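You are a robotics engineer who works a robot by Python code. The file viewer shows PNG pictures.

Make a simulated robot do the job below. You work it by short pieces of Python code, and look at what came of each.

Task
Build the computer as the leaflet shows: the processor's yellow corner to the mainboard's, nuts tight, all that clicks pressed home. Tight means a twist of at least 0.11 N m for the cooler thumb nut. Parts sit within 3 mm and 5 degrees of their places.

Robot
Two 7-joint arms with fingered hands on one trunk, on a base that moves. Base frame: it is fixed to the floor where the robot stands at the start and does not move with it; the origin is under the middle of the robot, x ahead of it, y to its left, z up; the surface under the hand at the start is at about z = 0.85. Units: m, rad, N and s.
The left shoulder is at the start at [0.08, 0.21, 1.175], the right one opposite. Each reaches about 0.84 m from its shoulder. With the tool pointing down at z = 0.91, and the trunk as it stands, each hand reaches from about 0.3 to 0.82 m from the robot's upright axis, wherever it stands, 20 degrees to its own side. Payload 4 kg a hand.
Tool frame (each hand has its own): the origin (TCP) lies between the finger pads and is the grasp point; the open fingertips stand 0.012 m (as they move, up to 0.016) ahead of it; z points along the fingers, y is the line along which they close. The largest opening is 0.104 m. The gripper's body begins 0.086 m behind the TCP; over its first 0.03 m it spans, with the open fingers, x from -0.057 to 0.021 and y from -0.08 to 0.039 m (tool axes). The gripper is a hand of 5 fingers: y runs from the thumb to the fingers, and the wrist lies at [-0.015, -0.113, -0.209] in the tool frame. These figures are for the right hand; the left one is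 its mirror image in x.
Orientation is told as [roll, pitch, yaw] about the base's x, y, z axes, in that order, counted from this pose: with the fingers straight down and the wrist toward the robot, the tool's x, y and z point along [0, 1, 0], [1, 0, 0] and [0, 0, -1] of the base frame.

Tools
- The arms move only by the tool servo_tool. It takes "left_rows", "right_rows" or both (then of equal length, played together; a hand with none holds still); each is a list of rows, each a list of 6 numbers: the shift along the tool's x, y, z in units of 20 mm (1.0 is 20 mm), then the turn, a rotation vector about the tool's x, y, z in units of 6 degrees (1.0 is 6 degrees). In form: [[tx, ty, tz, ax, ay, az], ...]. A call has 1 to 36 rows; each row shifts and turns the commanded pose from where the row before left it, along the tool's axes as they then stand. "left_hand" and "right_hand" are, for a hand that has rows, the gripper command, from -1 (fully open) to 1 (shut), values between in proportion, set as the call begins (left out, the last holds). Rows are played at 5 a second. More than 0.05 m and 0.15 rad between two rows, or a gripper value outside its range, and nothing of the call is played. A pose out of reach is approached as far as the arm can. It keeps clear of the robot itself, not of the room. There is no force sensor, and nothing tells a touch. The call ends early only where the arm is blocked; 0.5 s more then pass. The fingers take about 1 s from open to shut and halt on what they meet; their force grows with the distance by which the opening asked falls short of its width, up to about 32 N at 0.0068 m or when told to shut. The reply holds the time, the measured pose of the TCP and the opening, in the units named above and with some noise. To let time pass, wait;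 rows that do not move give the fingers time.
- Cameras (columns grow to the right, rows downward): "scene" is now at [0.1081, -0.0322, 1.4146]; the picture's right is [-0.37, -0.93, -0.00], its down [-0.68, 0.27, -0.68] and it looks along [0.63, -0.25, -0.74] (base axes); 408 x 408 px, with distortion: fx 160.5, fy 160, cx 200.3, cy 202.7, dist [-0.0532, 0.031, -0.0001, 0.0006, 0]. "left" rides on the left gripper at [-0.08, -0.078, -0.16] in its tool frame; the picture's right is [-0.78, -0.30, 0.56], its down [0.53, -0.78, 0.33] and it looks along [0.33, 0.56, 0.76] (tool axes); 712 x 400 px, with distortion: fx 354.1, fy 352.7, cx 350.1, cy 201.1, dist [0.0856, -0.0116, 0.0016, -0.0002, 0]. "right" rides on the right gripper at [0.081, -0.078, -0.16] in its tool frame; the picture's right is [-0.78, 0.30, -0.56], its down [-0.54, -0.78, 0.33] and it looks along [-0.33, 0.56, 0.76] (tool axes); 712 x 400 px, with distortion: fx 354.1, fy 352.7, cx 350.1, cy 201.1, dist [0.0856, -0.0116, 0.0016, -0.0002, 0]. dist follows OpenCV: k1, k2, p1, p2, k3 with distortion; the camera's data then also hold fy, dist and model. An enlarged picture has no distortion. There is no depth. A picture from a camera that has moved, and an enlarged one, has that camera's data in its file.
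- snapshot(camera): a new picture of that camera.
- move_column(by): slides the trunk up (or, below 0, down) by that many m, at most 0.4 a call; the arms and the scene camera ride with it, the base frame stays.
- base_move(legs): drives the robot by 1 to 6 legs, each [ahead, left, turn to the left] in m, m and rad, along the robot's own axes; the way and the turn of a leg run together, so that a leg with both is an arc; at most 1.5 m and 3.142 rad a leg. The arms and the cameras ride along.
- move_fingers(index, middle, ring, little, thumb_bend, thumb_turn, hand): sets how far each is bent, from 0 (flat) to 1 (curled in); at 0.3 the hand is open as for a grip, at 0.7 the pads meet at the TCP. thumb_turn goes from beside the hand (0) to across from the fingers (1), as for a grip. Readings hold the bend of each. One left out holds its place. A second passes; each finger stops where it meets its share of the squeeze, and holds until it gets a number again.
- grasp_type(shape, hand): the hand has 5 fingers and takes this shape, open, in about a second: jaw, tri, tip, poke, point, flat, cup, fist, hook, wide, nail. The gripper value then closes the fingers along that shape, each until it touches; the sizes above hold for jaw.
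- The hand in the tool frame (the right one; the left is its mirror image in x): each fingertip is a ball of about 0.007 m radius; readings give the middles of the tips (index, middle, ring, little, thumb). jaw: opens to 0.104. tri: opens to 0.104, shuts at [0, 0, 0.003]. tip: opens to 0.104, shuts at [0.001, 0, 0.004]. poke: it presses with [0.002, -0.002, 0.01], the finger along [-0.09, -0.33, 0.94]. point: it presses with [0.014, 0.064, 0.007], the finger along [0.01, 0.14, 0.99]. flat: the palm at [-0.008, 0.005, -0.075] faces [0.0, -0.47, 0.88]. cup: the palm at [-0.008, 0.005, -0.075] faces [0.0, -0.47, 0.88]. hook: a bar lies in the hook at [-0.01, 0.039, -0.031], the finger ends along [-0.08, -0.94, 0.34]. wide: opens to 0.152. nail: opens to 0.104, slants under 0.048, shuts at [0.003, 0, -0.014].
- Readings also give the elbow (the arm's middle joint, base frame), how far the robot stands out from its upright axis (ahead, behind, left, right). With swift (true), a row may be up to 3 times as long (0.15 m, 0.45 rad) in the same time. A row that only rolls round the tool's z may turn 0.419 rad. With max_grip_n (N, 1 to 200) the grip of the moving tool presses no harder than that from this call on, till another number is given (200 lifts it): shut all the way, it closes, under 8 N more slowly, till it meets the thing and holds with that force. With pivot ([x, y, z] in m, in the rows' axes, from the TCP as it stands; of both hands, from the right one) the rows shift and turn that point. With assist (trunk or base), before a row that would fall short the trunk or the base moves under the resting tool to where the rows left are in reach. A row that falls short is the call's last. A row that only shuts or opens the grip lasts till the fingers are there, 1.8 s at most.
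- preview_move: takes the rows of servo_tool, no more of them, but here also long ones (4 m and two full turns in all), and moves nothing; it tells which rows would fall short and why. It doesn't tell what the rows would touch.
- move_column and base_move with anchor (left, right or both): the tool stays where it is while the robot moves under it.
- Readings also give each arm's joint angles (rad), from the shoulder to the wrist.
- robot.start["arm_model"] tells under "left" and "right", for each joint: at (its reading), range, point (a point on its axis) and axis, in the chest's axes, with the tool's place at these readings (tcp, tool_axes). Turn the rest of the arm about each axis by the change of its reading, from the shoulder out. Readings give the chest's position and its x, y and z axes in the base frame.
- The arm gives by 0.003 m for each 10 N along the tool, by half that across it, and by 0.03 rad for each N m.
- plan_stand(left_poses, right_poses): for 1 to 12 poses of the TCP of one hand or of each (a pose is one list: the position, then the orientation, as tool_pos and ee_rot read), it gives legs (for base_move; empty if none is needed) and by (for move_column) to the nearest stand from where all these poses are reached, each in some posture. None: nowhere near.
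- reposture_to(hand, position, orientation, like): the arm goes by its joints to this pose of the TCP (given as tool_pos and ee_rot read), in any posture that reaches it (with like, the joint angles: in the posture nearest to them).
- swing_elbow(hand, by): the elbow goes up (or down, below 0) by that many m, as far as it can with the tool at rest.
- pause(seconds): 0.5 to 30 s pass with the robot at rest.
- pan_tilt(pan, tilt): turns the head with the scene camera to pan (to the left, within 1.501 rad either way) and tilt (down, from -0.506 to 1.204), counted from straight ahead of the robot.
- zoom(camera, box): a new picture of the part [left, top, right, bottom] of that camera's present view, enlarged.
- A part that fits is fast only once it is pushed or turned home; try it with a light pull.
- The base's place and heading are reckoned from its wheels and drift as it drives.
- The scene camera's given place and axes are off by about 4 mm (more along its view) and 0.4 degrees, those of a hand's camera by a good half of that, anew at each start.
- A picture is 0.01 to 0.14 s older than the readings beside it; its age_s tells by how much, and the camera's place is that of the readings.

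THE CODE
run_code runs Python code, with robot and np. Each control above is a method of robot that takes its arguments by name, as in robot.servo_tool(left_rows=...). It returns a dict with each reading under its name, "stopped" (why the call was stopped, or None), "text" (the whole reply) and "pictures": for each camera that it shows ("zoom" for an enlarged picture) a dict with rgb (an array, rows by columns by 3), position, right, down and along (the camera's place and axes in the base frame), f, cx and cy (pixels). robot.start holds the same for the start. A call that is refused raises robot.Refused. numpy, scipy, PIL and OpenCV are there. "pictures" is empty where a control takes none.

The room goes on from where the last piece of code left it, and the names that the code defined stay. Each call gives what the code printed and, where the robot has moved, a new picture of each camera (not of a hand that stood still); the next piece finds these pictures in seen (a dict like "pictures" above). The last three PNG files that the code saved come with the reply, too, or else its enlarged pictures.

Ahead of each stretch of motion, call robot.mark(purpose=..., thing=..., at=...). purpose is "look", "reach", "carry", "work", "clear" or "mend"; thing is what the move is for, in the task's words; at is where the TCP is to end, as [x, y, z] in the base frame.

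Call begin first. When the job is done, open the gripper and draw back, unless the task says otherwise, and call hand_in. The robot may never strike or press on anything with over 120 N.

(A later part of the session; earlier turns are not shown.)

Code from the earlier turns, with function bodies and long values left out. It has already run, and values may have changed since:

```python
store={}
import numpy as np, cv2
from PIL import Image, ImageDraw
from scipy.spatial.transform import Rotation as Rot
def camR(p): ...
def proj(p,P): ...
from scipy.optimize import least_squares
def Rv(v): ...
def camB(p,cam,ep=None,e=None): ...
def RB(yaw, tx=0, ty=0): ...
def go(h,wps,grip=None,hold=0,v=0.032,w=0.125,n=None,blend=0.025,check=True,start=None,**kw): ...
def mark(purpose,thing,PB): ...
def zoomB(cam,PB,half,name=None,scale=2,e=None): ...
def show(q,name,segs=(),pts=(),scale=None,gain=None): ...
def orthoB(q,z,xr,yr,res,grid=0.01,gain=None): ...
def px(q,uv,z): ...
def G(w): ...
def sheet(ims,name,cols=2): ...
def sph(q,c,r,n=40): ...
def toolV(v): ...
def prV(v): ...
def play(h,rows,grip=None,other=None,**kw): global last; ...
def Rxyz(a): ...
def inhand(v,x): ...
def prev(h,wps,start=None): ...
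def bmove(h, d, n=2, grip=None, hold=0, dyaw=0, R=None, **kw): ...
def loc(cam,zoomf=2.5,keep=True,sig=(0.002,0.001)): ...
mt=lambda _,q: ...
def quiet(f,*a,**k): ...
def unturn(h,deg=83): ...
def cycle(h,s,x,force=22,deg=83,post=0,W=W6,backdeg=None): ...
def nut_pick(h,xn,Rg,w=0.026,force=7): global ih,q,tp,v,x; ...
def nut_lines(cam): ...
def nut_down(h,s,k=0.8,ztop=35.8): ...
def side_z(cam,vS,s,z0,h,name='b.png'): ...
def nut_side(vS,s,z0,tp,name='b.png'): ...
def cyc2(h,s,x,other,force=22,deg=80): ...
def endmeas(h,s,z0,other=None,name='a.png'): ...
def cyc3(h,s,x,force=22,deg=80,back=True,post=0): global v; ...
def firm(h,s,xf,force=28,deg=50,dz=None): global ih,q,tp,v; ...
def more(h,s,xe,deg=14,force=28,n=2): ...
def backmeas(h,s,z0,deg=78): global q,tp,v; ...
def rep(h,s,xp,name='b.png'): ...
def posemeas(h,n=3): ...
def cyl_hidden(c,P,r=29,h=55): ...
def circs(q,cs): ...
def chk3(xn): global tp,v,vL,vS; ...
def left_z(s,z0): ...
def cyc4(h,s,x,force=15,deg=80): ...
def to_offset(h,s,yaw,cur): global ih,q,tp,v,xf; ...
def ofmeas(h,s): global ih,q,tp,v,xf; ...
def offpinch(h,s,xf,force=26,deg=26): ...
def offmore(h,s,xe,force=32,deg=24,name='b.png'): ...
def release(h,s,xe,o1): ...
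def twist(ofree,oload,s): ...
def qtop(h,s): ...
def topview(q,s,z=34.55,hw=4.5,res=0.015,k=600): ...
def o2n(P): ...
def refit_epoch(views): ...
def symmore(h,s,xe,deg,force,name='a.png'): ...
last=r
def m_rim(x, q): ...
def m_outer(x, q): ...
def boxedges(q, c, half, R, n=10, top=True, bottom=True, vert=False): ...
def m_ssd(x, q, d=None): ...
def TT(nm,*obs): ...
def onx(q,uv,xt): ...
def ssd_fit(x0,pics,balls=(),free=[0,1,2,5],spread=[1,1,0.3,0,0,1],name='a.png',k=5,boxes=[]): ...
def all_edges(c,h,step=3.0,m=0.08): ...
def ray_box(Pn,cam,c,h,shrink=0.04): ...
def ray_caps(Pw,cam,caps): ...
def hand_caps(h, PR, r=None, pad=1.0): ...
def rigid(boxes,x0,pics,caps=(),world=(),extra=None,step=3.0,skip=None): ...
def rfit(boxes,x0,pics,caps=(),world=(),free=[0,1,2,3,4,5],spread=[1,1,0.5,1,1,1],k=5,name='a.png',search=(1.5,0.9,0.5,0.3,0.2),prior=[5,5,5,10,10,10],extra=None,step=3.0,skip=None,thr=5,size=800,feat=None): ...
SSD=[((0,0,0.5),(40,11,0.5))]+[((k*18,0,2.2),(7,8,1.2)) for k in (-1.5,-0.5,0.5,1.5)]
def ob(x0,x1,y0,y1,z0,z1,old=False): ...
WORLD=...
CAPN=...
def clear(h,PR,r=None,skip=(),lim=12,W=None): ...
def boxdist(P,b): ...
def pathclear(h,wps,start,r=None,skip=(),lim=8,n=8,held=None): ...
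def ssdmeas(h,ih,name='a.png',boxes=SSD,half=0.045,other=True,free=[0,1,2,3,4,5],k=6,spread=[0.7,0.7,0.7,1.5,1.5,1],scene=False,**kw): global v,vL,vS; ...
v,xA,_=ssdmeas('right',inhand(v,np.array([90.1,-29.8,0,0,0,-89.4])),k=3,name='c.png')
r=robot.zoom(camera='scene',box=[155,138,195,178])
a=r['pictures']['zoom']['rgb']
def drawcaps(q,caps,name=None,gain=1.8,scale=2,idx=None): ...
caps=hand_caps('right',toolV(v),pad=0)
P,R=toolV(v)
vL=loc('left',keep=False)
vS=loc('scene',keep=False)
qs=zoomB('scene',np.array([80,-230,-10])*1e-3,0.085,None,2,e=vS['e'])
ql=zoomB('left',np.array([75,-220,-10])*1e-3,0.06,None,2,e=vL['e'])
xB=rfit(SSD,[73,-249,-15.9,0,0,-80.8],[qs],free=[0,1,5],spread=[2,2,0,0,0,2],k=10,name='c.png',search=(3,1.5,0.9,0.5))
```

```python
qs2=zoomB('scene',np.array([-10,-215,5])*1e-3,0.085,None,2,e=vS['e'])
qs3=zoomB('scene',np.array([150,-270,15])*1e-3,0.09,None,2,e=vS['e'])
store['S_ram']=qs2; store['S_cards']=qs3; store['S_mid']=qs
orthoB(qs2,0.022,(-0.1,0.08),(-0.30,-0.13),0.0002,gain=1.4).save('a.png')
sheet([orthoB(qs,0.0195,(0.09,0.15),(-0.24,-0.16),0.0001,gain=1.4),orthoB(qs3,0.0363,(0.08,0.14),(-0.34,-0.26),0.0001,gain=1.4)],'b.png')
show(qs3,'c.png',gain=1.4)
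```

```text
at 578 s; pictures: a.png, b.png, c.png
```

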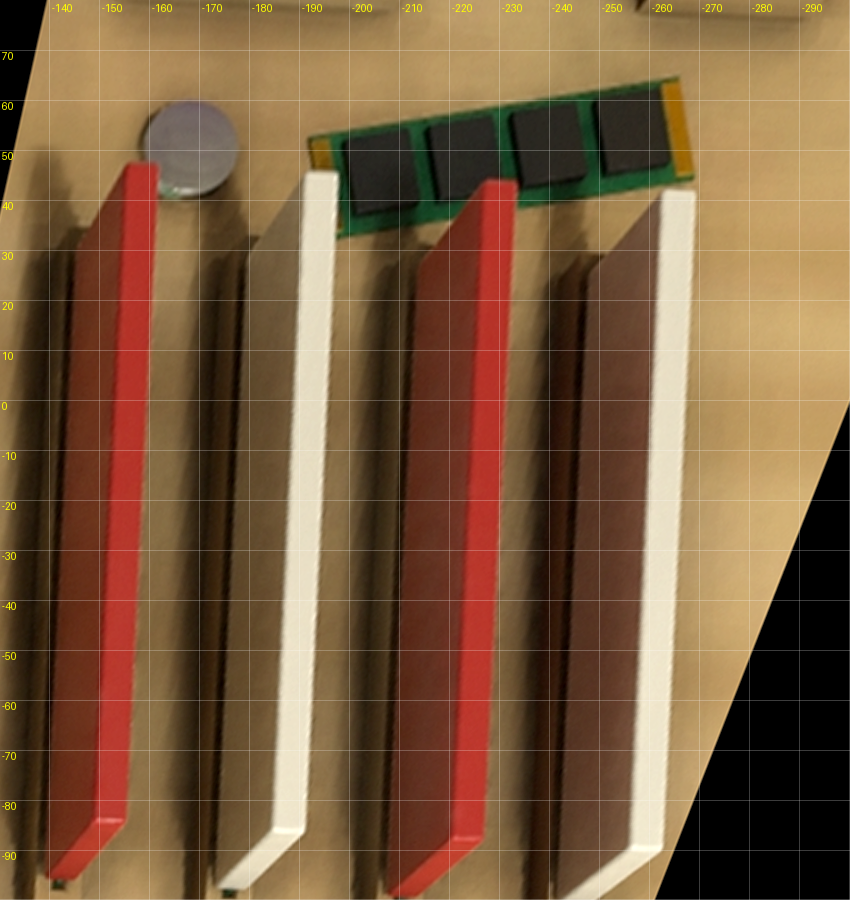

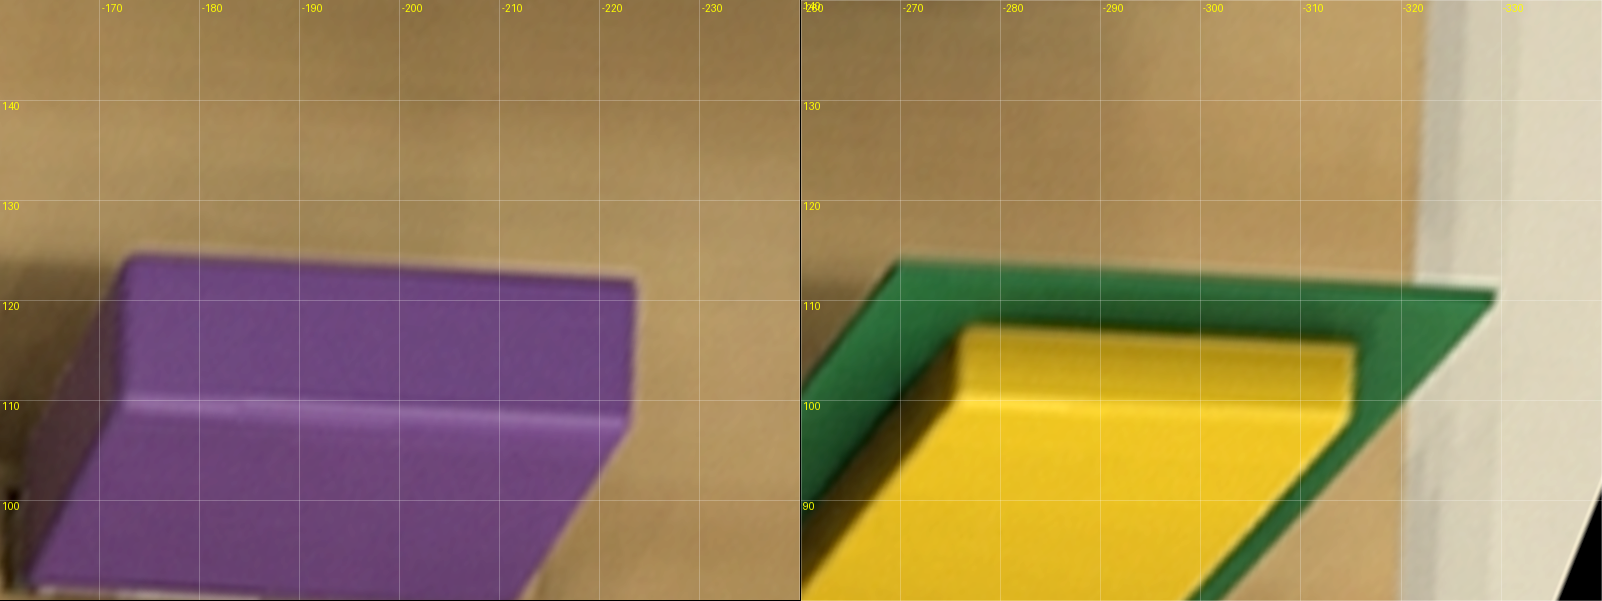

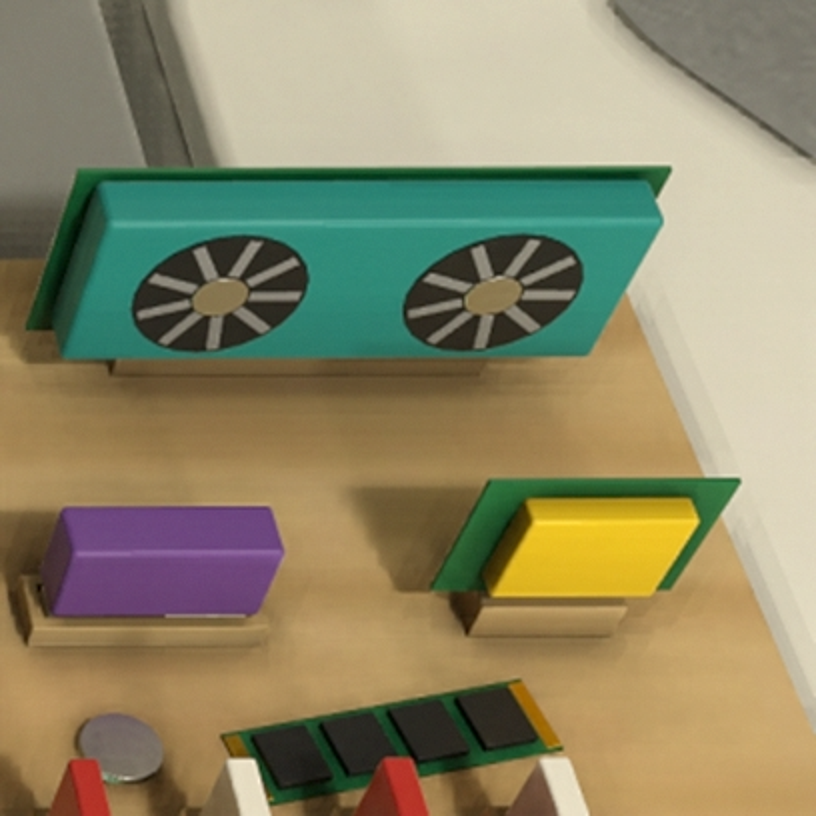

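```python
def rb(p0,p1,hw,z0,z1):
    p0=np.array(p0,float);p1=np.array(p1,float); d=p1-p0
    return [np.r_[(p0+p1)/2,(z0+z1)/2],np.array([np.linalg.norm(d)/2,hw,(z1-z0)/2]),np.degrees(np.arctan2(d[1],d[0]))]
for i,(a,b) in enumerate([((-84,-152.2),(47.5,-158.7)),((-86,-187.8),(46,-194.5)),((-87.5,-223.7),(44,-230.5)),((-89.5,-259.3),(42,-266))]):
    WORLD['ram%d'%(i+1)]=rb(np.add(a,[0,-1]),np.add(b,[3.5,-1]),4.0,-16,21)
    WORLD['ramh%d'%(i+1)]=rb(np.add(a,[0,-1]),np.add(b,[9,-1]),7.0,-16,-9)
WORLD['plug']=rb((117.3,-172.5),(115,-223.3),7.5,-16,19.5); WORLD['plugholder']=rb((119,-168),(116,-228),11.5,-16,-8)
WORLD['card']=rb((113.2,-269.5),(110.3,-329.5),1.2,-16,36.3); WORLD['cardblk']=rb((109,-278),(107,-318),4.5,-8,30); WORLD['cardh']=rb((112,-278),(110,-316),8,-16,-5)
def fake(w,h='right',shape='nail'):
    t=(w*1e3+15.5)/2; sg=1 if h=='right' else -1
    ft=np.array([[2.5,t-0.4,-14],[-9.2,-4.1,-47.5],[-25.5,-7.3,-55.9],[-37.4,-8.3,-61.9],[1.8,-t-0.4,-15.2]])*[sg,1,1]*1e-3
    return {h+'_fingertips':ft.tolist(),h+'_shape':shape}
def minclear(h,PR,r,skip=('board',)):
    c=clear(h,PR,r,skip,lim=30); c.sort(key=lambda s:float(s.split()[1])); return float(c[0].split()[1]),c[:3]
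cB=xB[:3]; RS=Rxyz(xB[3:]); res=[]
for yaw in (-6,-3,0,3,6,9):
  for s_ in (-9,-6,-3,0,3,6):
    for off in (-2,0,2):
        R=RB(yaw); Pm=cB+RS@[s_,0,0]; P=np.r_[Pm[:2],-22.5]+R@[-2.5,off,0]
        m,c=minclear('right',(P*1e-3,R),fake(0.030)); res.append((m,yaw,s_,off,c))
res.sort(key=lambda t:-t[0])
for t in res[:8]: print(t)
for t in res:
    if t[1] in (9,6) and t[3]==0: print(t)
```

```text
(-2.1, -6, -3, -2, ['cardblk:ring_prox -2.1', 'ram3:th_mid -1.1', 'ramh3:th_tip -1.1'])
(-2.7, -6, 0, -2, ['cardblk:ring_prox -2.7', 'card:mid_prox -1.3', 'ramh3:th_tip 1.7'])
(-2.8, 6, -9, -2, ['cardblk:lit_prox -2.8', 'ramh3:th_tip -1.7', 'card:ring_prox 0.1'])
(-3.0, -3, -6, -2, ['cardblk:ring_prox -3.0', 'ramh3:th_tip -2.7', 'ram3:th_mid -1.5'])
(-3.0, 3, -9, -2, ['ramh3:th_tip -3.0', 'cardblk:ring_prox -1.4', 'ram3:th_tip -0.5'])
(-3.2, 3, -9, 0, ['ramh3:th_tip -3.2', 'cardblk:lit_prox -2.7', 'card:ring_prox -0.5'])
(-3.3, -6, 3, -2, ['cardblk:ring_prox -3.3', 'card:mid_prox -2.5', 'ramh4:th_tip 0.2'])
(-3.5, 6, -6, -2, ['cardblk:lit_prox -3.5', 'card:ring_prox -0.6', 'ramh3:th_tip 1.1'])
(-4.8, 6, -9, 0, ['cardblk:lit_prox -4.8', 'ramh3:th_tip -2.0', 'card:ring_prox -1.9'])
(-5.4, 6, -6, 0, ['cardblk:lit_prox -5.4', 'card:ring_prox -2.5', 'ramh3:th_tip 0.8'])
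(-6.2, 6, -3, 0, ['cardblk:ring_prox -6.2', 'card:ring_prox -3.2', 'ram4:th_mid -0.2'])
(-6.9, 9, -9, 0, ['cardblk:lit_prox -6.9', 'card:ring_prox -3.0', 'plug:idx_prox -2.6'])
(-7.5, 9, -6, 0, ['cardblk:lit_prox -7.5', 'card:ring_prox -3.9', 'ramh4:th_mid 0.3'])
(-8.2, 9, -3, 0, ['cardblk:lit_prox -8.2', 'card:ring_prox -4.5', 'ram4:th_mid -2.6'])
(-8.8, 9, 0, 0, ['cardblk:lit_prox -8.8', 'ram4:th_mid -5.5', 'card:ring_prox -5.1'])
(-8.9, 6, 0, 0, ['cardblk:ring_prox -8.9', 'card:ring_prox -3.8', 'ram4:th_mid -3.2'])
(-10.0, 9, 3, 0, ['cardblk:ring_prox -10.0', 'ram4:th_mid -8.4', 'card:ring_prox -5.7'])
(-11.4, 6, 3, 0, ['cardblk:ring_prox -11.4', 'ram4:th_mid -6.1', 'ramh4:th_tip -4.6'])
(-12.0, 6, 6, 0, ['cardblk:ring_prox -12.0', 'ram4:th_mid -9.0', 'ramh4:th_tip -6.4'])
(-13.0, 9, 6, 0, ['cardblk:ring_prox -13.0', 'ram4:th_mid -11.4', 'card:ring_prox -6.4'])
at 578 s; pictures: none, as the robot has not moved
```

```python
Ph=np.array([76,-254,42])*1e-3
wps=[(np.array([91,-28,42])*1e-3,RB(-5)),(Ph+[0.005,0.08,0.008],RB(-6)),(Ph,RB(-8))]
pathclear('right',wps,toolV(v),lim=6); print(prev('right',wps,toolV(v)))
mark('reach','SSD',Ph)
r=go('right',wps,start=toolV(v),grip=G(0.020))
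v=loc('right'); prV(v); print(r['right_fingertips'])
qa=zoomB('right',np.array([75,-250,0])*1e-3,0.075,None,2,e=v['e']); show(qa,'a.png'); store['R_ssdB']=qa
```

```text
(2.8, 'slot1:idx_tip', [91.0, -26.0, 0.0])
every row is in reach
t 580.8 stopped None right w 0.0201 q [-0.644, 1.241, 1.637, 1.707, -0.672, -1.22, -1.101] elbowB [-0.155  0.029  0.255]
right B mm [  74.14 -250.16   42.06] rpy [-0.1   0.28 -7.91]
right pads 4 rms 0.49 e [0.72 3.85 1.13 1.67 0.09 1.73]
right by pads: B mm [  75.53 -252.77   42.05] rpy [-0.22  0.1  -8.  ]
[[0.0026, 0.0177, -0.0136], [-0.0094, -0.0035, -0.0469], [-0.0253, -0.0074, -0.0551], [-0.0356, -0.0088, -0.0621], [0.0029, -0.0178, -0.0148]]
at 581 s; pictures: scene, right, a.png
```

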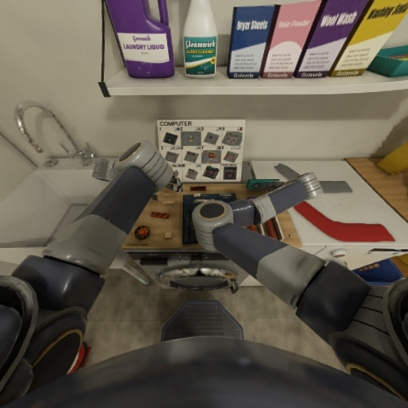

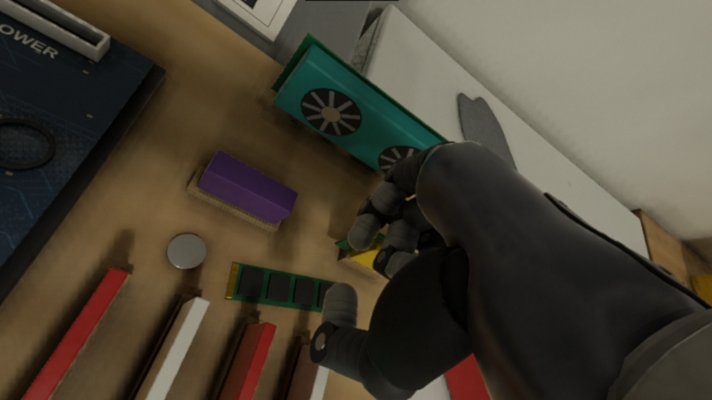

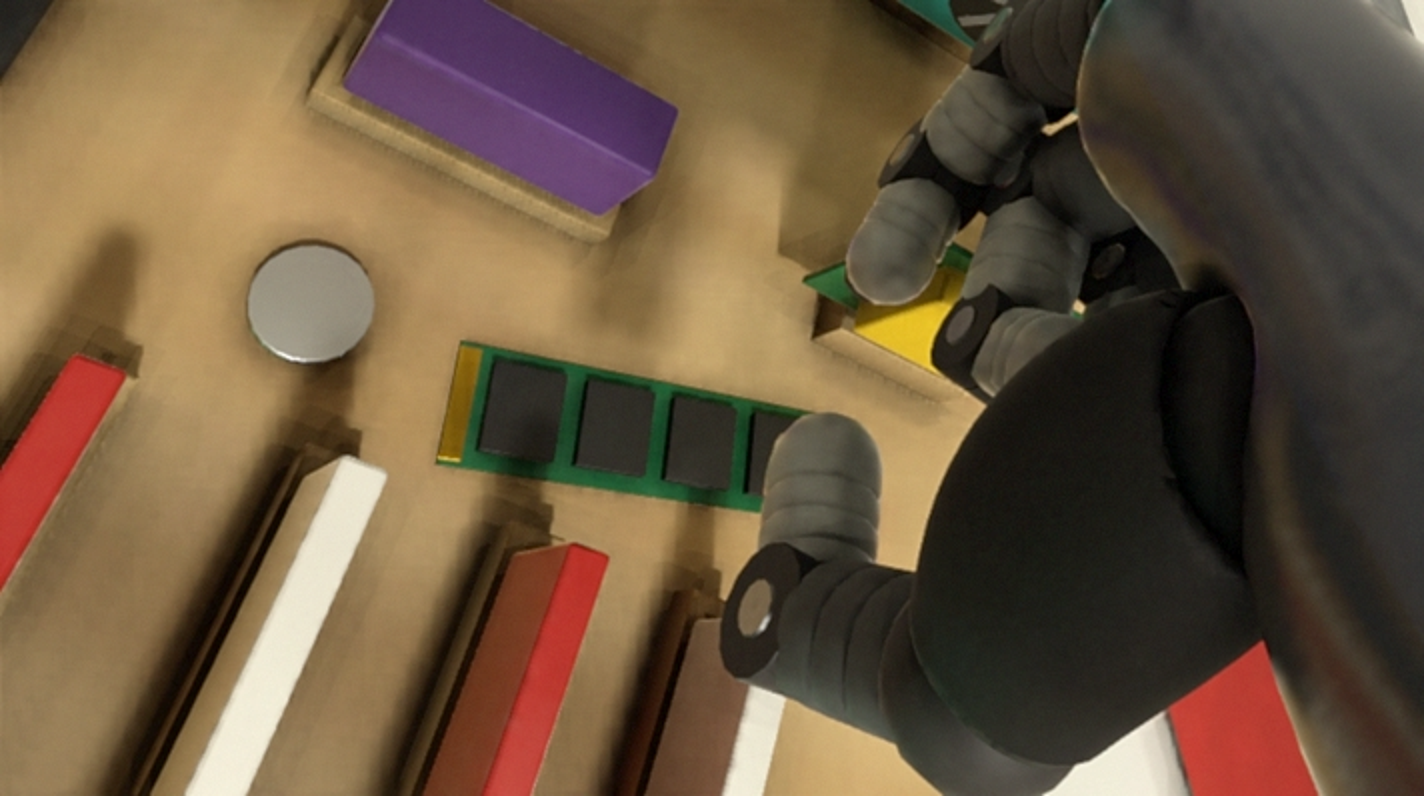

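```python
def rays2(o1,d1,o2,d2):
    d1=d1/np.linalg.norm(d1); d2=d2/np.linalg.norm(d2); A=np.c_[d1,-d2]; t=np.linalg.lstsq(A,o2-o1,rcond=None)[0]
    a=o1+t[0]*d1; b=o2+t[1]*d2; return np.round((a+b)/2,2),round(float(np.linalg.norm(a-b)),2)
def tri2(q,uv,qo,Pmm):
    o1=q['position']*1e3; d1=px(q,uv,0.0)*1e3-o1; o2=qo['position']*1e3
    return rays2(o1,d1,o2,np.array(Pmm,float)-o2)
for nm,uv,Pm in [('r1+',(80,355),(47.7,-155.6,22)),('r1-',(126,375),(47.3,-161.8,22)),('r2+',(345,455),(46,-191.2,22)),('r2-',(386,473),(45.8,-197.7,22)),('r3+',(572,543),(44.2,-227.3,22)),('r3-',(608,557),(43.8,-233.7,22)),('plug',(678,110),(122,-223.7,19.5)),('plug2',(655,176),(107.5,-223,19.5))]:
    print(nm,tri2(qa,uv,qs2,Pm))
for nm,uv,z in [('h3',(552,505),-9),('h3b',(520,522),-9),('h2',(358,432),-9),('h2b',(310,443),-9),('ch',(811,340),-15.9),('blk',(853,333),-3),('pcb',(803,280),-5)]: print(nm,np.round(px(qa,uv,z*1e-3)*1e3,1))
caps=hand_caps('right',toolV(v))
xB1=rfit(SSD,xB,[qa],caps,free=[0,1,5],spread=[1,1,0,0,0,1],k=6,name=None)
xB2=rfit(SSD,xB,[qa,qs],caps,free=[0,1,2,5],spread=[1,1,0.3,0,0,1],k=6,name='c.png')
qb=zoomB('right',np.array([48,-232,-5])*1e-3,0.04,None,2,e=v['e']); show(qb,'a.png',gain=1.8)
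```

```text
r1+ (array([  49.16, -156.57,   19.79]), 0.22)
r1- (array([  48.4 , -162.5 ,   20.38]), 0.08)
r2+ (array([  47.28, -192.05,   20.17]), 0.03)
r2- (array([  46.47, -198.08,   21.08]), 0.14)
r3+ (array([  45.07, -227.78,   20.76]), 0.34)
r3- (array([  44.71, -234.11,   20.7 ]), 0.54)
plug (array([ 121.7 , -223.48,   19.89]), 0.05)
plug2 (array([ 108.23, -223.48,   18.58]), 0.01)
h3 [  55.3 -232.8   -9. ]
h3b [  51.  -228.3   -9. ]
h2 [  56.8 -197.4   -9. ]
h2b [  52.8 -191.1   -9. ]
ch [ 106.  -280.   -15.9]
blk [ 105.7 -282.4   -3. ]
pcb [ 113.1 -269.1   -5. ]
fit [  74.36 -250.47  -15.9     0.      0.    -80.73] sd [0.02 0.04 0.08] inl 159 of 170
fit [  74.3  -250.35  -15.69    0.      0.    -80.75] sd [0.04 0.05 0.1  0.06] inl 315 of 358
at 581 s; pictures: c.png, a.png
```

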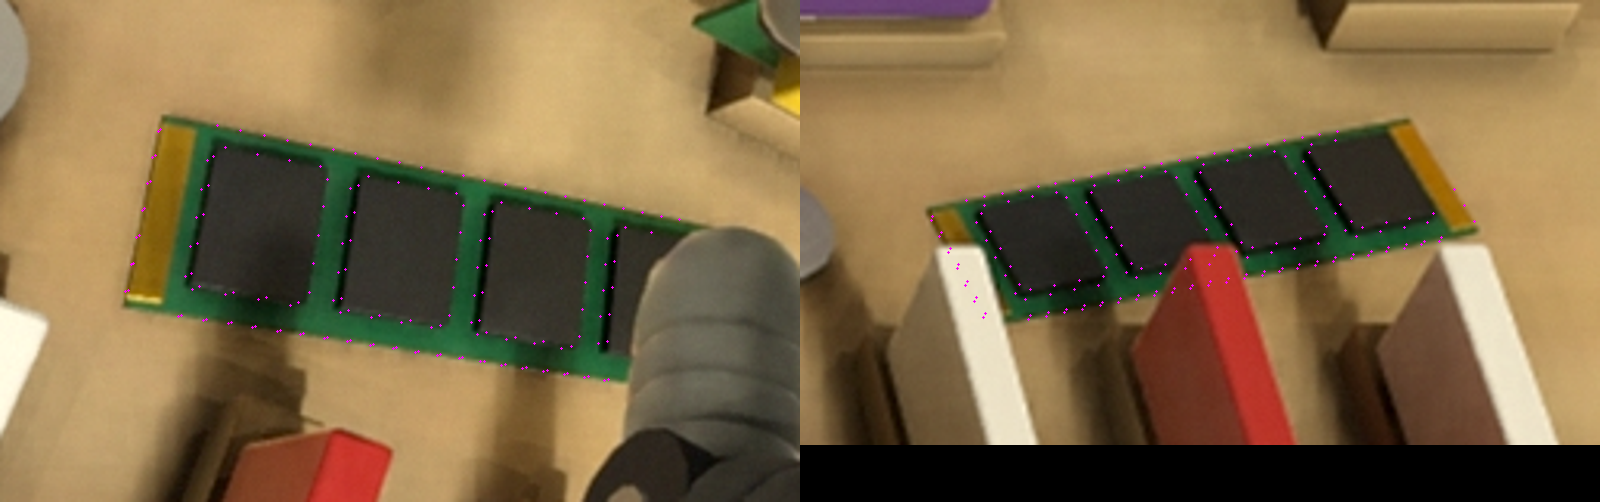

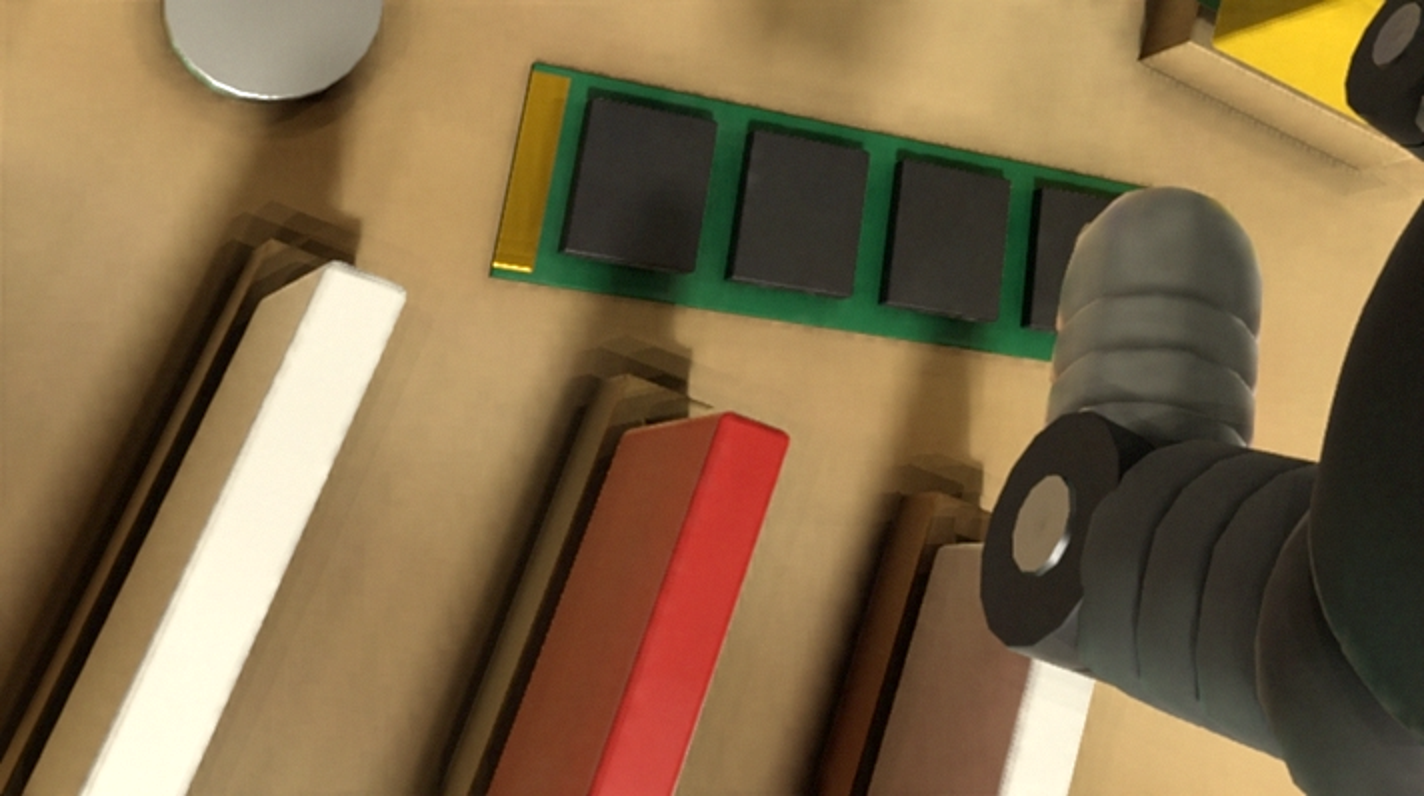

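```python
RAMS=[((48.8,-159.5)),((46.9,-195.1)),((44.9,-230.9)),((43.1,-266.6))]; ur=np.array([np.cos(np.radians(-2.9)),np.sin(np.radians(-2.9))])
for i,b in enumerate(RAMS):
    b=np.array(b); a=b-133*ur
    WORLD['ram%d'%(i+1)]=rb(a,b,3.3,-16,20.6); WORLD['ramh%d'%(i+1)]=rb(a-5*ur,b+6*ur,6.2,-16,-9)
WORLD['card']=rb((113.9,-269.2),(110.9,-329.3),0.9,-5,36.3); WORLD['cardblk']=rb((109.5,-281.5),(107.5,-321.5),4.0,-4,28.5); WORLD['cardh']=rb((113,-280),(111,-317),7.3,-16,-5)
xB=xB2; cB=xB[:3]; RS=Rxyz(xB[3:]); res=[]
sub={k:WORLD[k] for k in ('ram3','ram4','ramh3','ramh4','card','cardblk','cardh','plug','plugholder')}
def mc(PR,r,h='right',W=None):
    c=clear(h,PR,r,(),lim=30,W=W); c.sort(key=lambda s:float(s.split()[1])); return float(c[0].split()[1]),c[:3]
for yaw in (-12,-8,-4,0,4,9):
  for s_ in (-9,-6,-4,0,4,6,9):
    for roll in (0,-6,-12):
        R=RB(yaw)@Rv(np.radians([0,-roll,0])); Pm=cB+RS@[s_,0,1.0]; P=Pm-R@[2.7,0,-6.7]
        m,c=mc((P*1e-3,R),fake(0.019),W=sub); res.append((m,yaw,s_,roll,c))
res.sort(key=lambda t:-t[0])
for t in res[:25]: print(t)
print(np.round(RB(0)@Rv(np.radians([0,6,0]))@[0,0,-1],2))
```

```text
(-0.8, -8, -6, -12, ['ramh3:th_tip -0.8', 'ram3:th_mid -0.5', 'cardblk:ring_prox -0.5'])
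(-1.0, -8, -4, -12, ['card:mid_prox -1.0', 'cardblk:mid_prox -0.9', 'ramh3:th_tip 1.0'])
(-1.1, -12, 0, 0, ['card:mid_prox -1.1', 'ram3:th_mid -1.0', 'cardblk:ring_prox 0.1'])
(-1.1, -8, -4, -6, ['cardblk:ring_prox -1.1', 'card:mid_prox -0.8', 'ram3:th_mid 0.0'])
(-1.9, -12, 0, -6, ['cardblk:mid_prox -1.9', 'card:mid_prox -0.7', 'ram3:th_mid 1.1'])
(-1.9, -12, 4, 0, ['card:mid_prox -1.9', 'cardblk:mid_prox -1.7', 'ram3:th_mid 2.9'])
(-1.9, -8, -6, -6, ['ram3:th_mid -1.9', 'ramh3:th_tip -1.5', 'cardblk:ring_prox -0.7'])
(-1.9, -8, -4, 0, ['ram3:th_mid -1.9', 'cardblk:ring_prox -1.4', 'ramh3:th_tip -0.6'])
(-2.0, -8, 0, -6, ['card:mid_prox -2.0', 'cardblk:ring_prox -1.9', 'ramh3:th_tip 3.8'])
(-2.0, -4, -6, 0, ['cardblk:ring_prox -2.0', 'ramh3:th_tip -1.0', 'ram3:th_mid -0.9'])
(-2.0, 0, -6, 0, ['cardblk:ring_prox -2.0', 'ramh3:th_tip 0.4', 'card:ring_prox 1.5'])
(-2.1, -12, -4, -12, ['cardblk:mid_prox -2.1', 'ram3:th_mid -1.3', 'ramh3:th_tip -0.5'])
(-2.1, 4, -9, 0, ['cardblk:lit_prox -2.1', 'ramh3:th_tip -0.9', 'card:ring_prox 0.1'])
(-2.2, -8, 0, 0, ['cardblk:ring_prox -2.2', 'card:mid_prox -2.1', 'ram3:th_mid 2.0'])
(-2.2, 0, -9, 0, ['ramh3:th_tip -2.2', 'ram3:th_mid -0.8', 'cardblk:lit_prox 0.9'])
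(-2.4, -4, -9, -12, ['cardblk:ring_prox -2.4', 'ramh3:th_tip -2.1', 'ram3:th_mid -0.6'])
(-2.6, 4, -9, -6, ['cardblk:lit_prox -2.6', 'card:ring_prox -0.6', 'ramh3:th_tip -0.1'])
(-2.7, -4, -9, -6, ['ramh3:th_tip -2.7', 'cardblk:ring_prox -2.2', 'ram3:th_mid -2.1'])
(-2.7, 4, -6, 0, ['cardblk:lit_prox -2.7', 'card:ring_prox -0.5', 'ramh3:th_tip 1.8'])
(-2.8, -12, -4, -6, ['ram3:th_mid -2.8', 'ramh3:th_tip -1.2', 'card:mid_prox 0.1'])
(-3.1, -8, 4, 0, ['card:mid_prox -3.1', 'cardblk:ring_prox -3.1', 'ramh4:th_tip 1.5'])
(-3.1, -4, -6, -6, ['cardblk:ring_prox -3.1', 'card:mid_prox -0.5', 'ramh3:th_tip -0.2'])
(-3.1, -4, -6, -12, ['cardblk:ring_prox -3.1', 'card:mid_prox -1.4', 'ramh3:th_tip 0.6'])
(-3.2, 4, -4, 0, ['cardblk:lit_prox -3.2', 'card:ring_prox -0.9', 'ram4:th_mid 3.1'])
(-3.3, -12, -6, -12, ['ram3:th_mid -3.3', 'ramh3:th_tip -2.1', 'cardblk:mid_prox -0.2'])
[ 0.   -0.1   0.99]
at 581 s; pictures: none, as the robot has not moved
```

```python
def clearv(h,PR,r,W):
    caps=hand_caps(h,PR,r,pad=0); A=np.array([c[0] for c in caps]);B=np.array([c[1] for c in caps]);rr=np.array([c[2] for c in caps])
    Pp=A[:,None]+np.linspace(0,1,12)[None,:,None]*(B-A)[:,None]; out=[]
    for nm,b in W.items():
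        d=boxdist(Pp,b).min(1)-rr; i=d.argmin(); out.append((round(float(d[i]),1),nm,CAPN[i]))
    out.sort(); return out
res=[]
for yaw in (-8,-5,-2,1,4,7):
  for s_ in (-9,-7,-5,-3,0,3,6):
    for roll in (-8,-4,0,4,8):
      for off in (0,-3,-5,-7):
        R=RB(yaw)@Rv(np.radians([0,-roll,0])); Pm=cB+RS@[s_,0,1.0]; P=Pm-R@[2.7,-off,-6.7]
        c=clearv('right',(P*1e-3,R),fake(0.018-2*off*1e-3),sub); res.append((c[0][0],yaw,s_,roll,off,c[:3]))
res.sort(key=lambda t:-t[0])
for t in res[:10]: print(t)
for o in (-3,-5):
    for t in [t for t in res if t[4]==o][:5]: print(t)
for t in [t for t in res if t[3]==0][:6]: print(t)
```

```text
(3.1, -5, 0, -4, -7, [(3.1, 'ramh4', 'th_tip'), (3.2, 'cardblk', 'ring_prox'), (3.8, 'ram4', 'th_mid')])
(3.1, -5, 0, 0, -7, [(3.1, 'cardblk', 'ring_prox'), (3.3, 'ramh3', 'th_tip'), (3.7, 'ramh4', 'th_tip')])
(2.8, 4, -5, 4, -7, [(2.8, 'ramh3', 'th_tip'), (3.6, 'ram4', 'th_mid'), (3.7, 'cardblk', 'ring_prox')])
(2.6, -8, 0, -4, -5, [(2.6, 'ram3', 'th_mid'), (2.6, 'ramh3', 'th_tip'), (2.9, 'card', 'mid_prox')])
(2.6, 4, -3, 8, -7, [(2.6, 'ram4', 'th_mid'), (2.9, 'ramh4', 'th_tip'), (3.4, 'plug', 'idx_prox')])
(2.5, 1, -3, 4, -7, [(2.5, 'cardblk', 'ring_prox'), (3.1, 'ramh3', 'th_tip'), (4.0, 'ram3', 'th_mid')])
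(2.4, -8, 3, 0, -7, [(2.4, 'ramh4', 'th_tip'), (3.9, 'cardblk', 'mid_prox'), (4.0, 'card', 'idx_mid')])
(2.4, 4, -3, 8, -5, [(2.4, 'cardblk', 'lit_prox'), (3.1, 'ram4', 'th_mid'), (3.2, 'plug', 'idx_prox')])
(2.3, -8, 0, -4, -7, [(2.3, 'ram3', 'th_mid'), (2.3, 'ramh3', 'th_tip'), (4.4, 'cardblk', 'mid_prox')])
(2.3, 4, -5, 4, -5, [(2.3, 'cardblk', 'lit_prox'), (2.3, 'ramh3', 'th_tip'), (3.9, 'plug', 'idx_prox')])
(1.0, 1, -3, 8, -3, [(1.0, 'ram3', 'th_mid'), (1.3, 'cardblk', 'ring_prox'), (2.0, 'ramh3', 'th_tip')])
(0.9, -8, 0, -4, -3, [(0.9, 'card', 'mid_prox'), (1.0, 'cardblk', 'ring_prox'), (3.0, 'ram3', 'th_mid')])
(0.8, -8, 0, 0, -3, [(0.8, 'card', 'mid_prox'), (0.8, 'cardblk', 'ring_prox'), (1.6, 'ram3', 'th_mid')])
(0.8, 4, -5, 8, -3, [(0.8, 'cardblk', 'lit_prox'), (1.1, 'plug', 'idx_prox'), (1.3, 'ramh3', 'th_tip')])
(0.7, -8, -3, -8, -3, [(0.7, 'ramh3', 'th_tip'), (1.0, 'ram3', 'th_mid'), (1.7, 'card', 'mid_prox')])
(2.6, -8, 0, -4, -5, [(2.6, 'ram3', 'th_mid'), (2.6, 'ramh3', 'th_tip'), (2.9, 'card', 'mid_prox')])
(2.4, 4, -3, 8, -5, [(2.4, 'cardblk', 'lit_prox'), (3.1, 'ram4', 'th_mid'), (3.2, 'plug', 'idx_prox')])
(2.3, 4, -5, 4, -5, [(2.3, 'cardblk', 'lit_prox'), (2.3, 'ramh3', 'th_tip'), (3.9, 'plug', 'idx_prox')])
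(2.1, -8, 3, 0, -5, [(2.1, 'card', 'mid_prox'), (2.1, 'cardblk', 'ring_prox'), (2.1, 'ramh4', 'th_tip')])
(1.8, -8, 3, 4, -5, [(1.8, 'ram3', 'th_mid'), (1.9, 'card', 'mid_prox'), (1.9, 'cardblk', 'ring_prox')])
(3.1, -5, 0, 0, -7, [(3.1, 'cardblk', 'ring_prox'), (3.3, 'ramh3', 'th_tip'), (3.7, 'ramh4', 'th_tip')])
(2.4, -8, 3, 0, -7, [(2.4, 'ramh4', 'th_tip'), (3.9, 'cardblk', 'mid_prox'), (4.0, 'card', 'idx_mid')])
(2.1, -8, 3, 0, -5, [(2.1, 'card', 'mid_prox'), (2.1, 'cardblk', 'ring_prox'), (2.1, 'ramh4', 'th_tip')])
(2.1, -2, -3, 0, -7, [(2.1, 'ramh3', 'th_tip'), (2.2, 'cardblk', 'ring_prox'), (3.7, 'ram3', 'th_mid')])
(1.8, 1, -5, 0, -7, [(1.8, 'ramh3', 'th_tip'), (2.2, 'cardblk', 'ring_prox'), (4.3, 'ram3', 'th_tip')])
(1.8, 7, -7, 0, -7, [(1.8, 'ram4', 'th_mid'), (2.2, 'cardblk', 'lit_prox'), (2.3, 'plug', 'idx_prox')])
at 581 s; pictures: none, as the robot has not moved
```

```python
RgB=RB(4)@Rv(np.radians([0,-4,0])); Pm=cB+RS@[-5.3,0,0]; Pm[2]=-15.9+0.9; PgB=Pm-RgB@[2.7,5,-6.7]
print(np.round(PgB,2),clearv('right',(PgB*1e-3,RgB),fake(0.028),sub)[:5])
for dz in (10,20,30,40): print(dz,clearv('right',((PgB+[0,0,dz]+[0,dz*0.07,0])*1e-3,RgB),fake(0.028),sub)[:3], clearv('right',((PgB+[0,0,dz])*1e-3,RgB),fake(0.028),sub)[:2])
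r=go('right',[((PgB+[0,2,45])*1e-3,RgB),((PgB+[0,1.3,22])*1e-3,RgB)],start=toolV(v),grip=G(0.028),v=0.012,blend=0.008)
v=loc('right'); prV(v)
qa=zoomB('right',np.array([72,-245,0])*1e-3,0.06,None,2,e=v['e']); show(qa,'a.png')
caps=hand_caps('right',toolV(v)); xB1=rfit(SSD,xB,[qa],caps,free=[0,1,5],spread=[1,1,0,0,0,1],k=6,name=None)
```

```text
[  68.68 -248.62  -21.5 ] [(1.9, 'ramh3', 'th_tip'), (2.4, 'cardblk', 'lit_prox'), (3.6, 'plug', 'idx_prox'), (4.1, 'ram3', 'th_mid'), (4.1, 'ramh4', 'th_mid')]
10 [(3.5, 'cardblk', 'ring_prox'), (4.0, 'ram3', 'th_tip'), (4.8, 'card', 'ring_prox')] [(2.9, 'cardblk', 'ring_prox'), (4.3, 'ram4', 'th_mid')]
20 [(3.3, 'ram3', 'th_tip'), (4.9, 'card', 'ring_prox'), (5.7, 'ram4', 'th_mid')] [(4.3, 'ram4', 'th_mid'), (4.7, 'ram3', 'th_tip')]
30 [(3.0, 'ram3', 'th_tip'), (8.2, 'card', 'ring_prox'), (8.6, 'ram4', 'th_mid')] [(5.0, 'ram3', 'th_tip'), (6.7, 'ram4', 'th_mid')]
40 [(8.1, 'ram3', 'th_tip'), (14.5, 'ram4', 'th_tip'), (15.4, 'card', 'ring_prox')] [(10.0, 'ram3', 'th_tip'), (12.3, 'ram4', 'th_tip')]
t 582.3 stopped None right w 0.0274 q [-0.637, 1.133, 1.684, 1.667, -0.515, -1.25, -1.335] elbowB [-0.165  0.023  0.22 ]
right B mm [  67.76 -244.13    1.61] rpy [-3.42  0.13  4.09]
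right pads 3 (pose from readings)
right by pads: B mm [  67.76 -244.13    1.61] rpy [-3.42  0.13  4.09]
fit [  73.96 -250.68  -15.69    0.      0.    -80.79] sd [0.03 0.05 0.08] inl 86 of 148
at 582 s; pictures: scene, right, a.png
```

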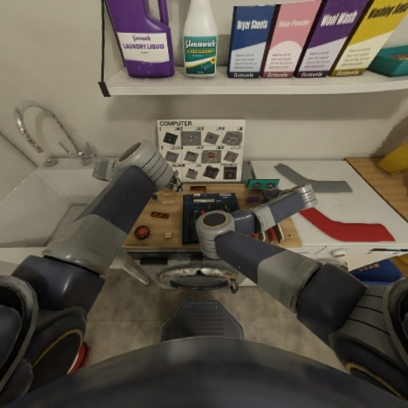

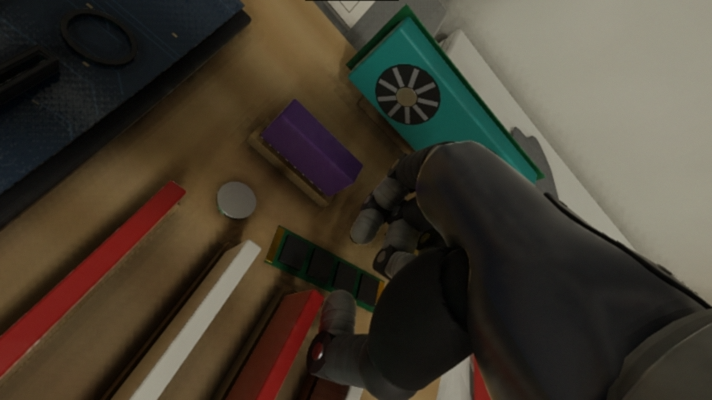

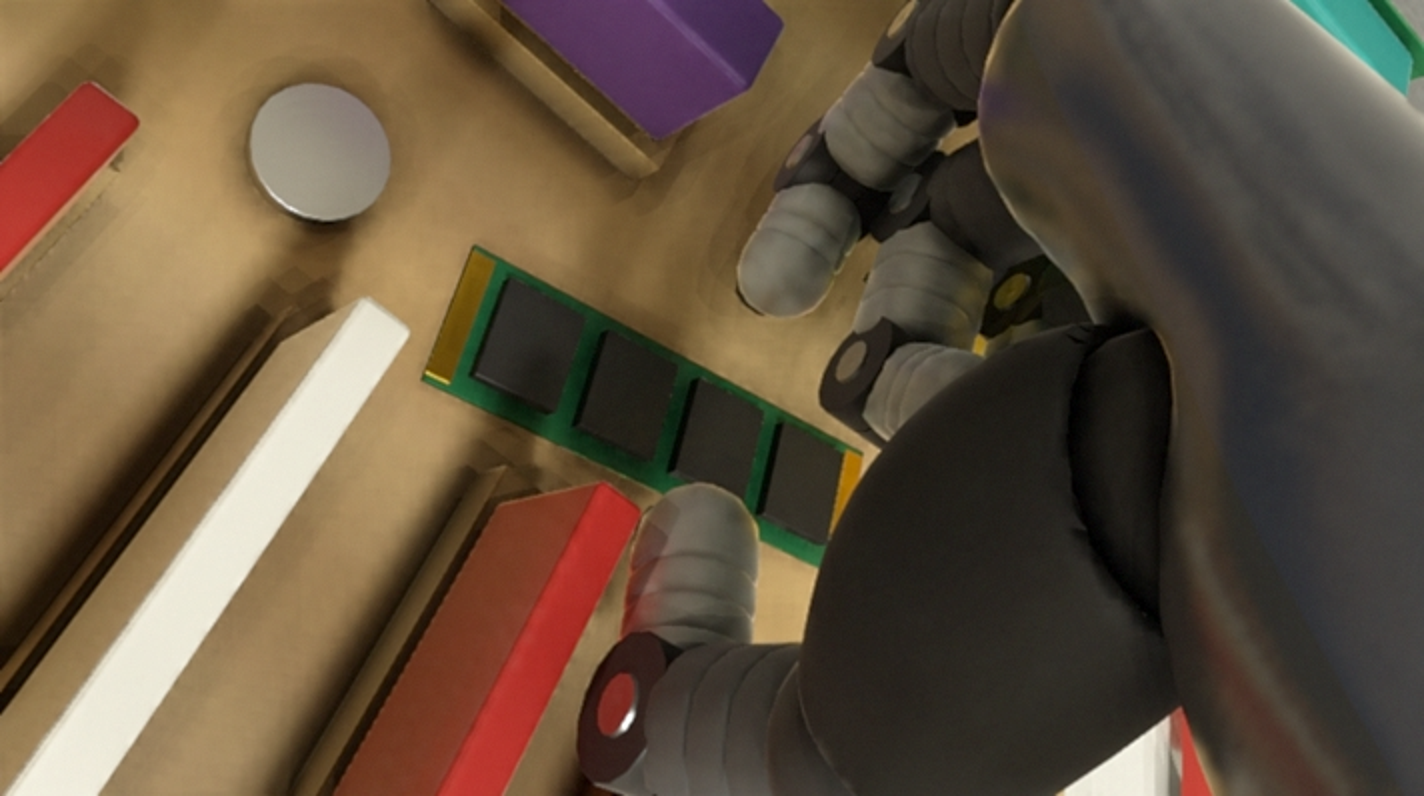

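```python
def shiftV(v,d_mm,dyaw=0.0,about=None):
    # move the camera of view v by d (board axes) and turn it about a vertical through 'about'
    q0=camB(v['full'],v['cam'],v['ep'],v['e']); Rr=Rxyz([0,0,dyaw]); c=q0['position'] if about is None else np.array(about)*1e-3
    pos=c+Rr@(q0['position']-c)+np.array(d_mm)*1e-3; Rc=Rr@camR(q0)
    def res(e):
        q=camB(v['full'],v['cam'],v['ep'],e*1e-3); return np.r_[(q['position']-pos)*1e3,Rot.from_matrix(camR(q)@Rc.T).as_rotvec()*200]
    v['e']=least_squares(res,v['e']*1e3).x*1e-3
def lmloc(v,boxes,x,half=0.05,e0=None,free=[0,1,2,5],spread=[1.5,1.5,0.7,0,0,0.5],name='a.png',world=(),k=10,**kw):
    h=v['cam']
    if e0 is not None: v['e']=np.array(e0)
    q=zoomB(h,np.array(x[:3])*1e-3,half,None,2,e=v['e']); caps=hand_caps(h,toolV(v))
    xf=rfit(boxes,x,[q],caps,world,free=free,spread=spread,k=k,name=name,search=(2.5,1.5,0.9,0.5,0.3),**kw)
    shiftV(v,np.array(x[:3])-xf[:3],x[5]-xf[5],xf[:3]); prV(v); return v
eR=np.array([0.72,3.85,1.13,1.67,0.09,1.73])*1e-3
v=lmloc(v,SSD,xB,e0=eR); print(np.round(v['e']*1e3,2),np.round(PgB,2)); print(clearv('right',toolV(v),last,sub)[:4])
```

```text
fit [  74.72 -248.53  -14.57    0.      0.    -80.85] sd [0.09 0.07 0.16 0.06] inl 124 of 153
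right by pads: B mm [  69.23 -248.21    0.62] rpy [-3.54 -0.05  4.09]
[ 1.7   3.36 -0.07  2.2   2.03  2.89] [  68.68 -248.62  -21.5 ]
[(4.4, 'card', 'ring_prox'), (4.4, 'ram4', 'th_mid'), (4.6, 'ram3', 'th_tip'), (6.3, 'cardblk', 'ring_prox')]
at 582 s; pictures: a.png
```

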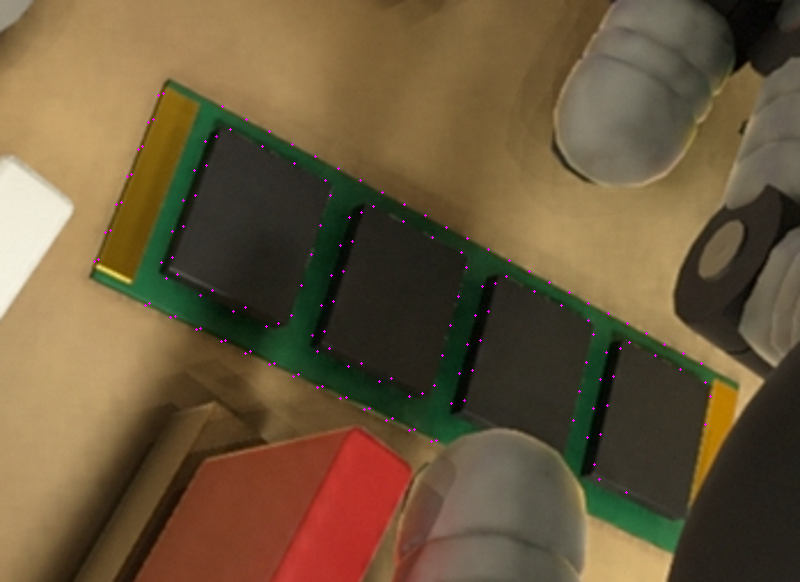

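```python
r=bmove('right',[-0.4,-0.6,-22.4],n=6,R=toolV(v)[1])
ve=v['e'].copy(); v=quiet(loc,'right'); print(v['n']); print(quiet(posemeas,'right',4))
v=lmloc(v,SSD,xB,e0=ve,name=None); print(r['right_fingertips'])
qa=zoomB('right',np.array([72,-245,-10])*1e-3,0.045,None,2,e=v['e']); show(qa,'a.png')
vL=loc('left',keep=False); ql=zoomB('left',np.array([72,-243,-8])*1e-3,0.04,None,2,e=vL['e']); show(ql,'b.png',gain=1.5)
```

```text
t 583.8 stopped None right w 0.0274 q [-0.635, 1.087, 1.716, 1.63, -0.464, -1.211, -1.346] elbowB [-0.164  0.016  0.21 ]
right B mm [  65.98 -247.26  -21.48] rpy [-3.49  0.13  4.03]
0
[[  65.9838 -247.2587  -21.4789   -3.4923    0.1252    4.0259    0.    ]
 [  65.9838 -247.2587  -21.4789   -3.4923    0.1252    4.0259    0.    ]
 [  65.9838 -247.2587  -21.4789   -3.4923    0.1252    4.0259    0.    ]
 [  65.9838 -247.2587  -21.4789   -3.4923    0.1252    4.0259    0.    ]]
fit [  72.87 -252.13  -17.05    0.      0.    -80.67] sd [0.1  0.08 0.18 0.1 ] inl 107 of 146
right by pads: B mm [  68.88 -249.55  -21.11] rpy [-3.62 -0.05  3.95]
[[0.002, 0.0217, -0.0124], [-0.0094, -0.0035, -0.0469], [-0.0253, -0.0074, -0.0551], [-0.0356, -0.0088, -0.0621], [0.0017, -0.0223, -0.0148]]
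left pads 15 rms 0.60 e [-0.76 -1.31  1.72 -0.57  1.27  0.93]
at 584 s; pictures: scene, right, a.png, b.png
```

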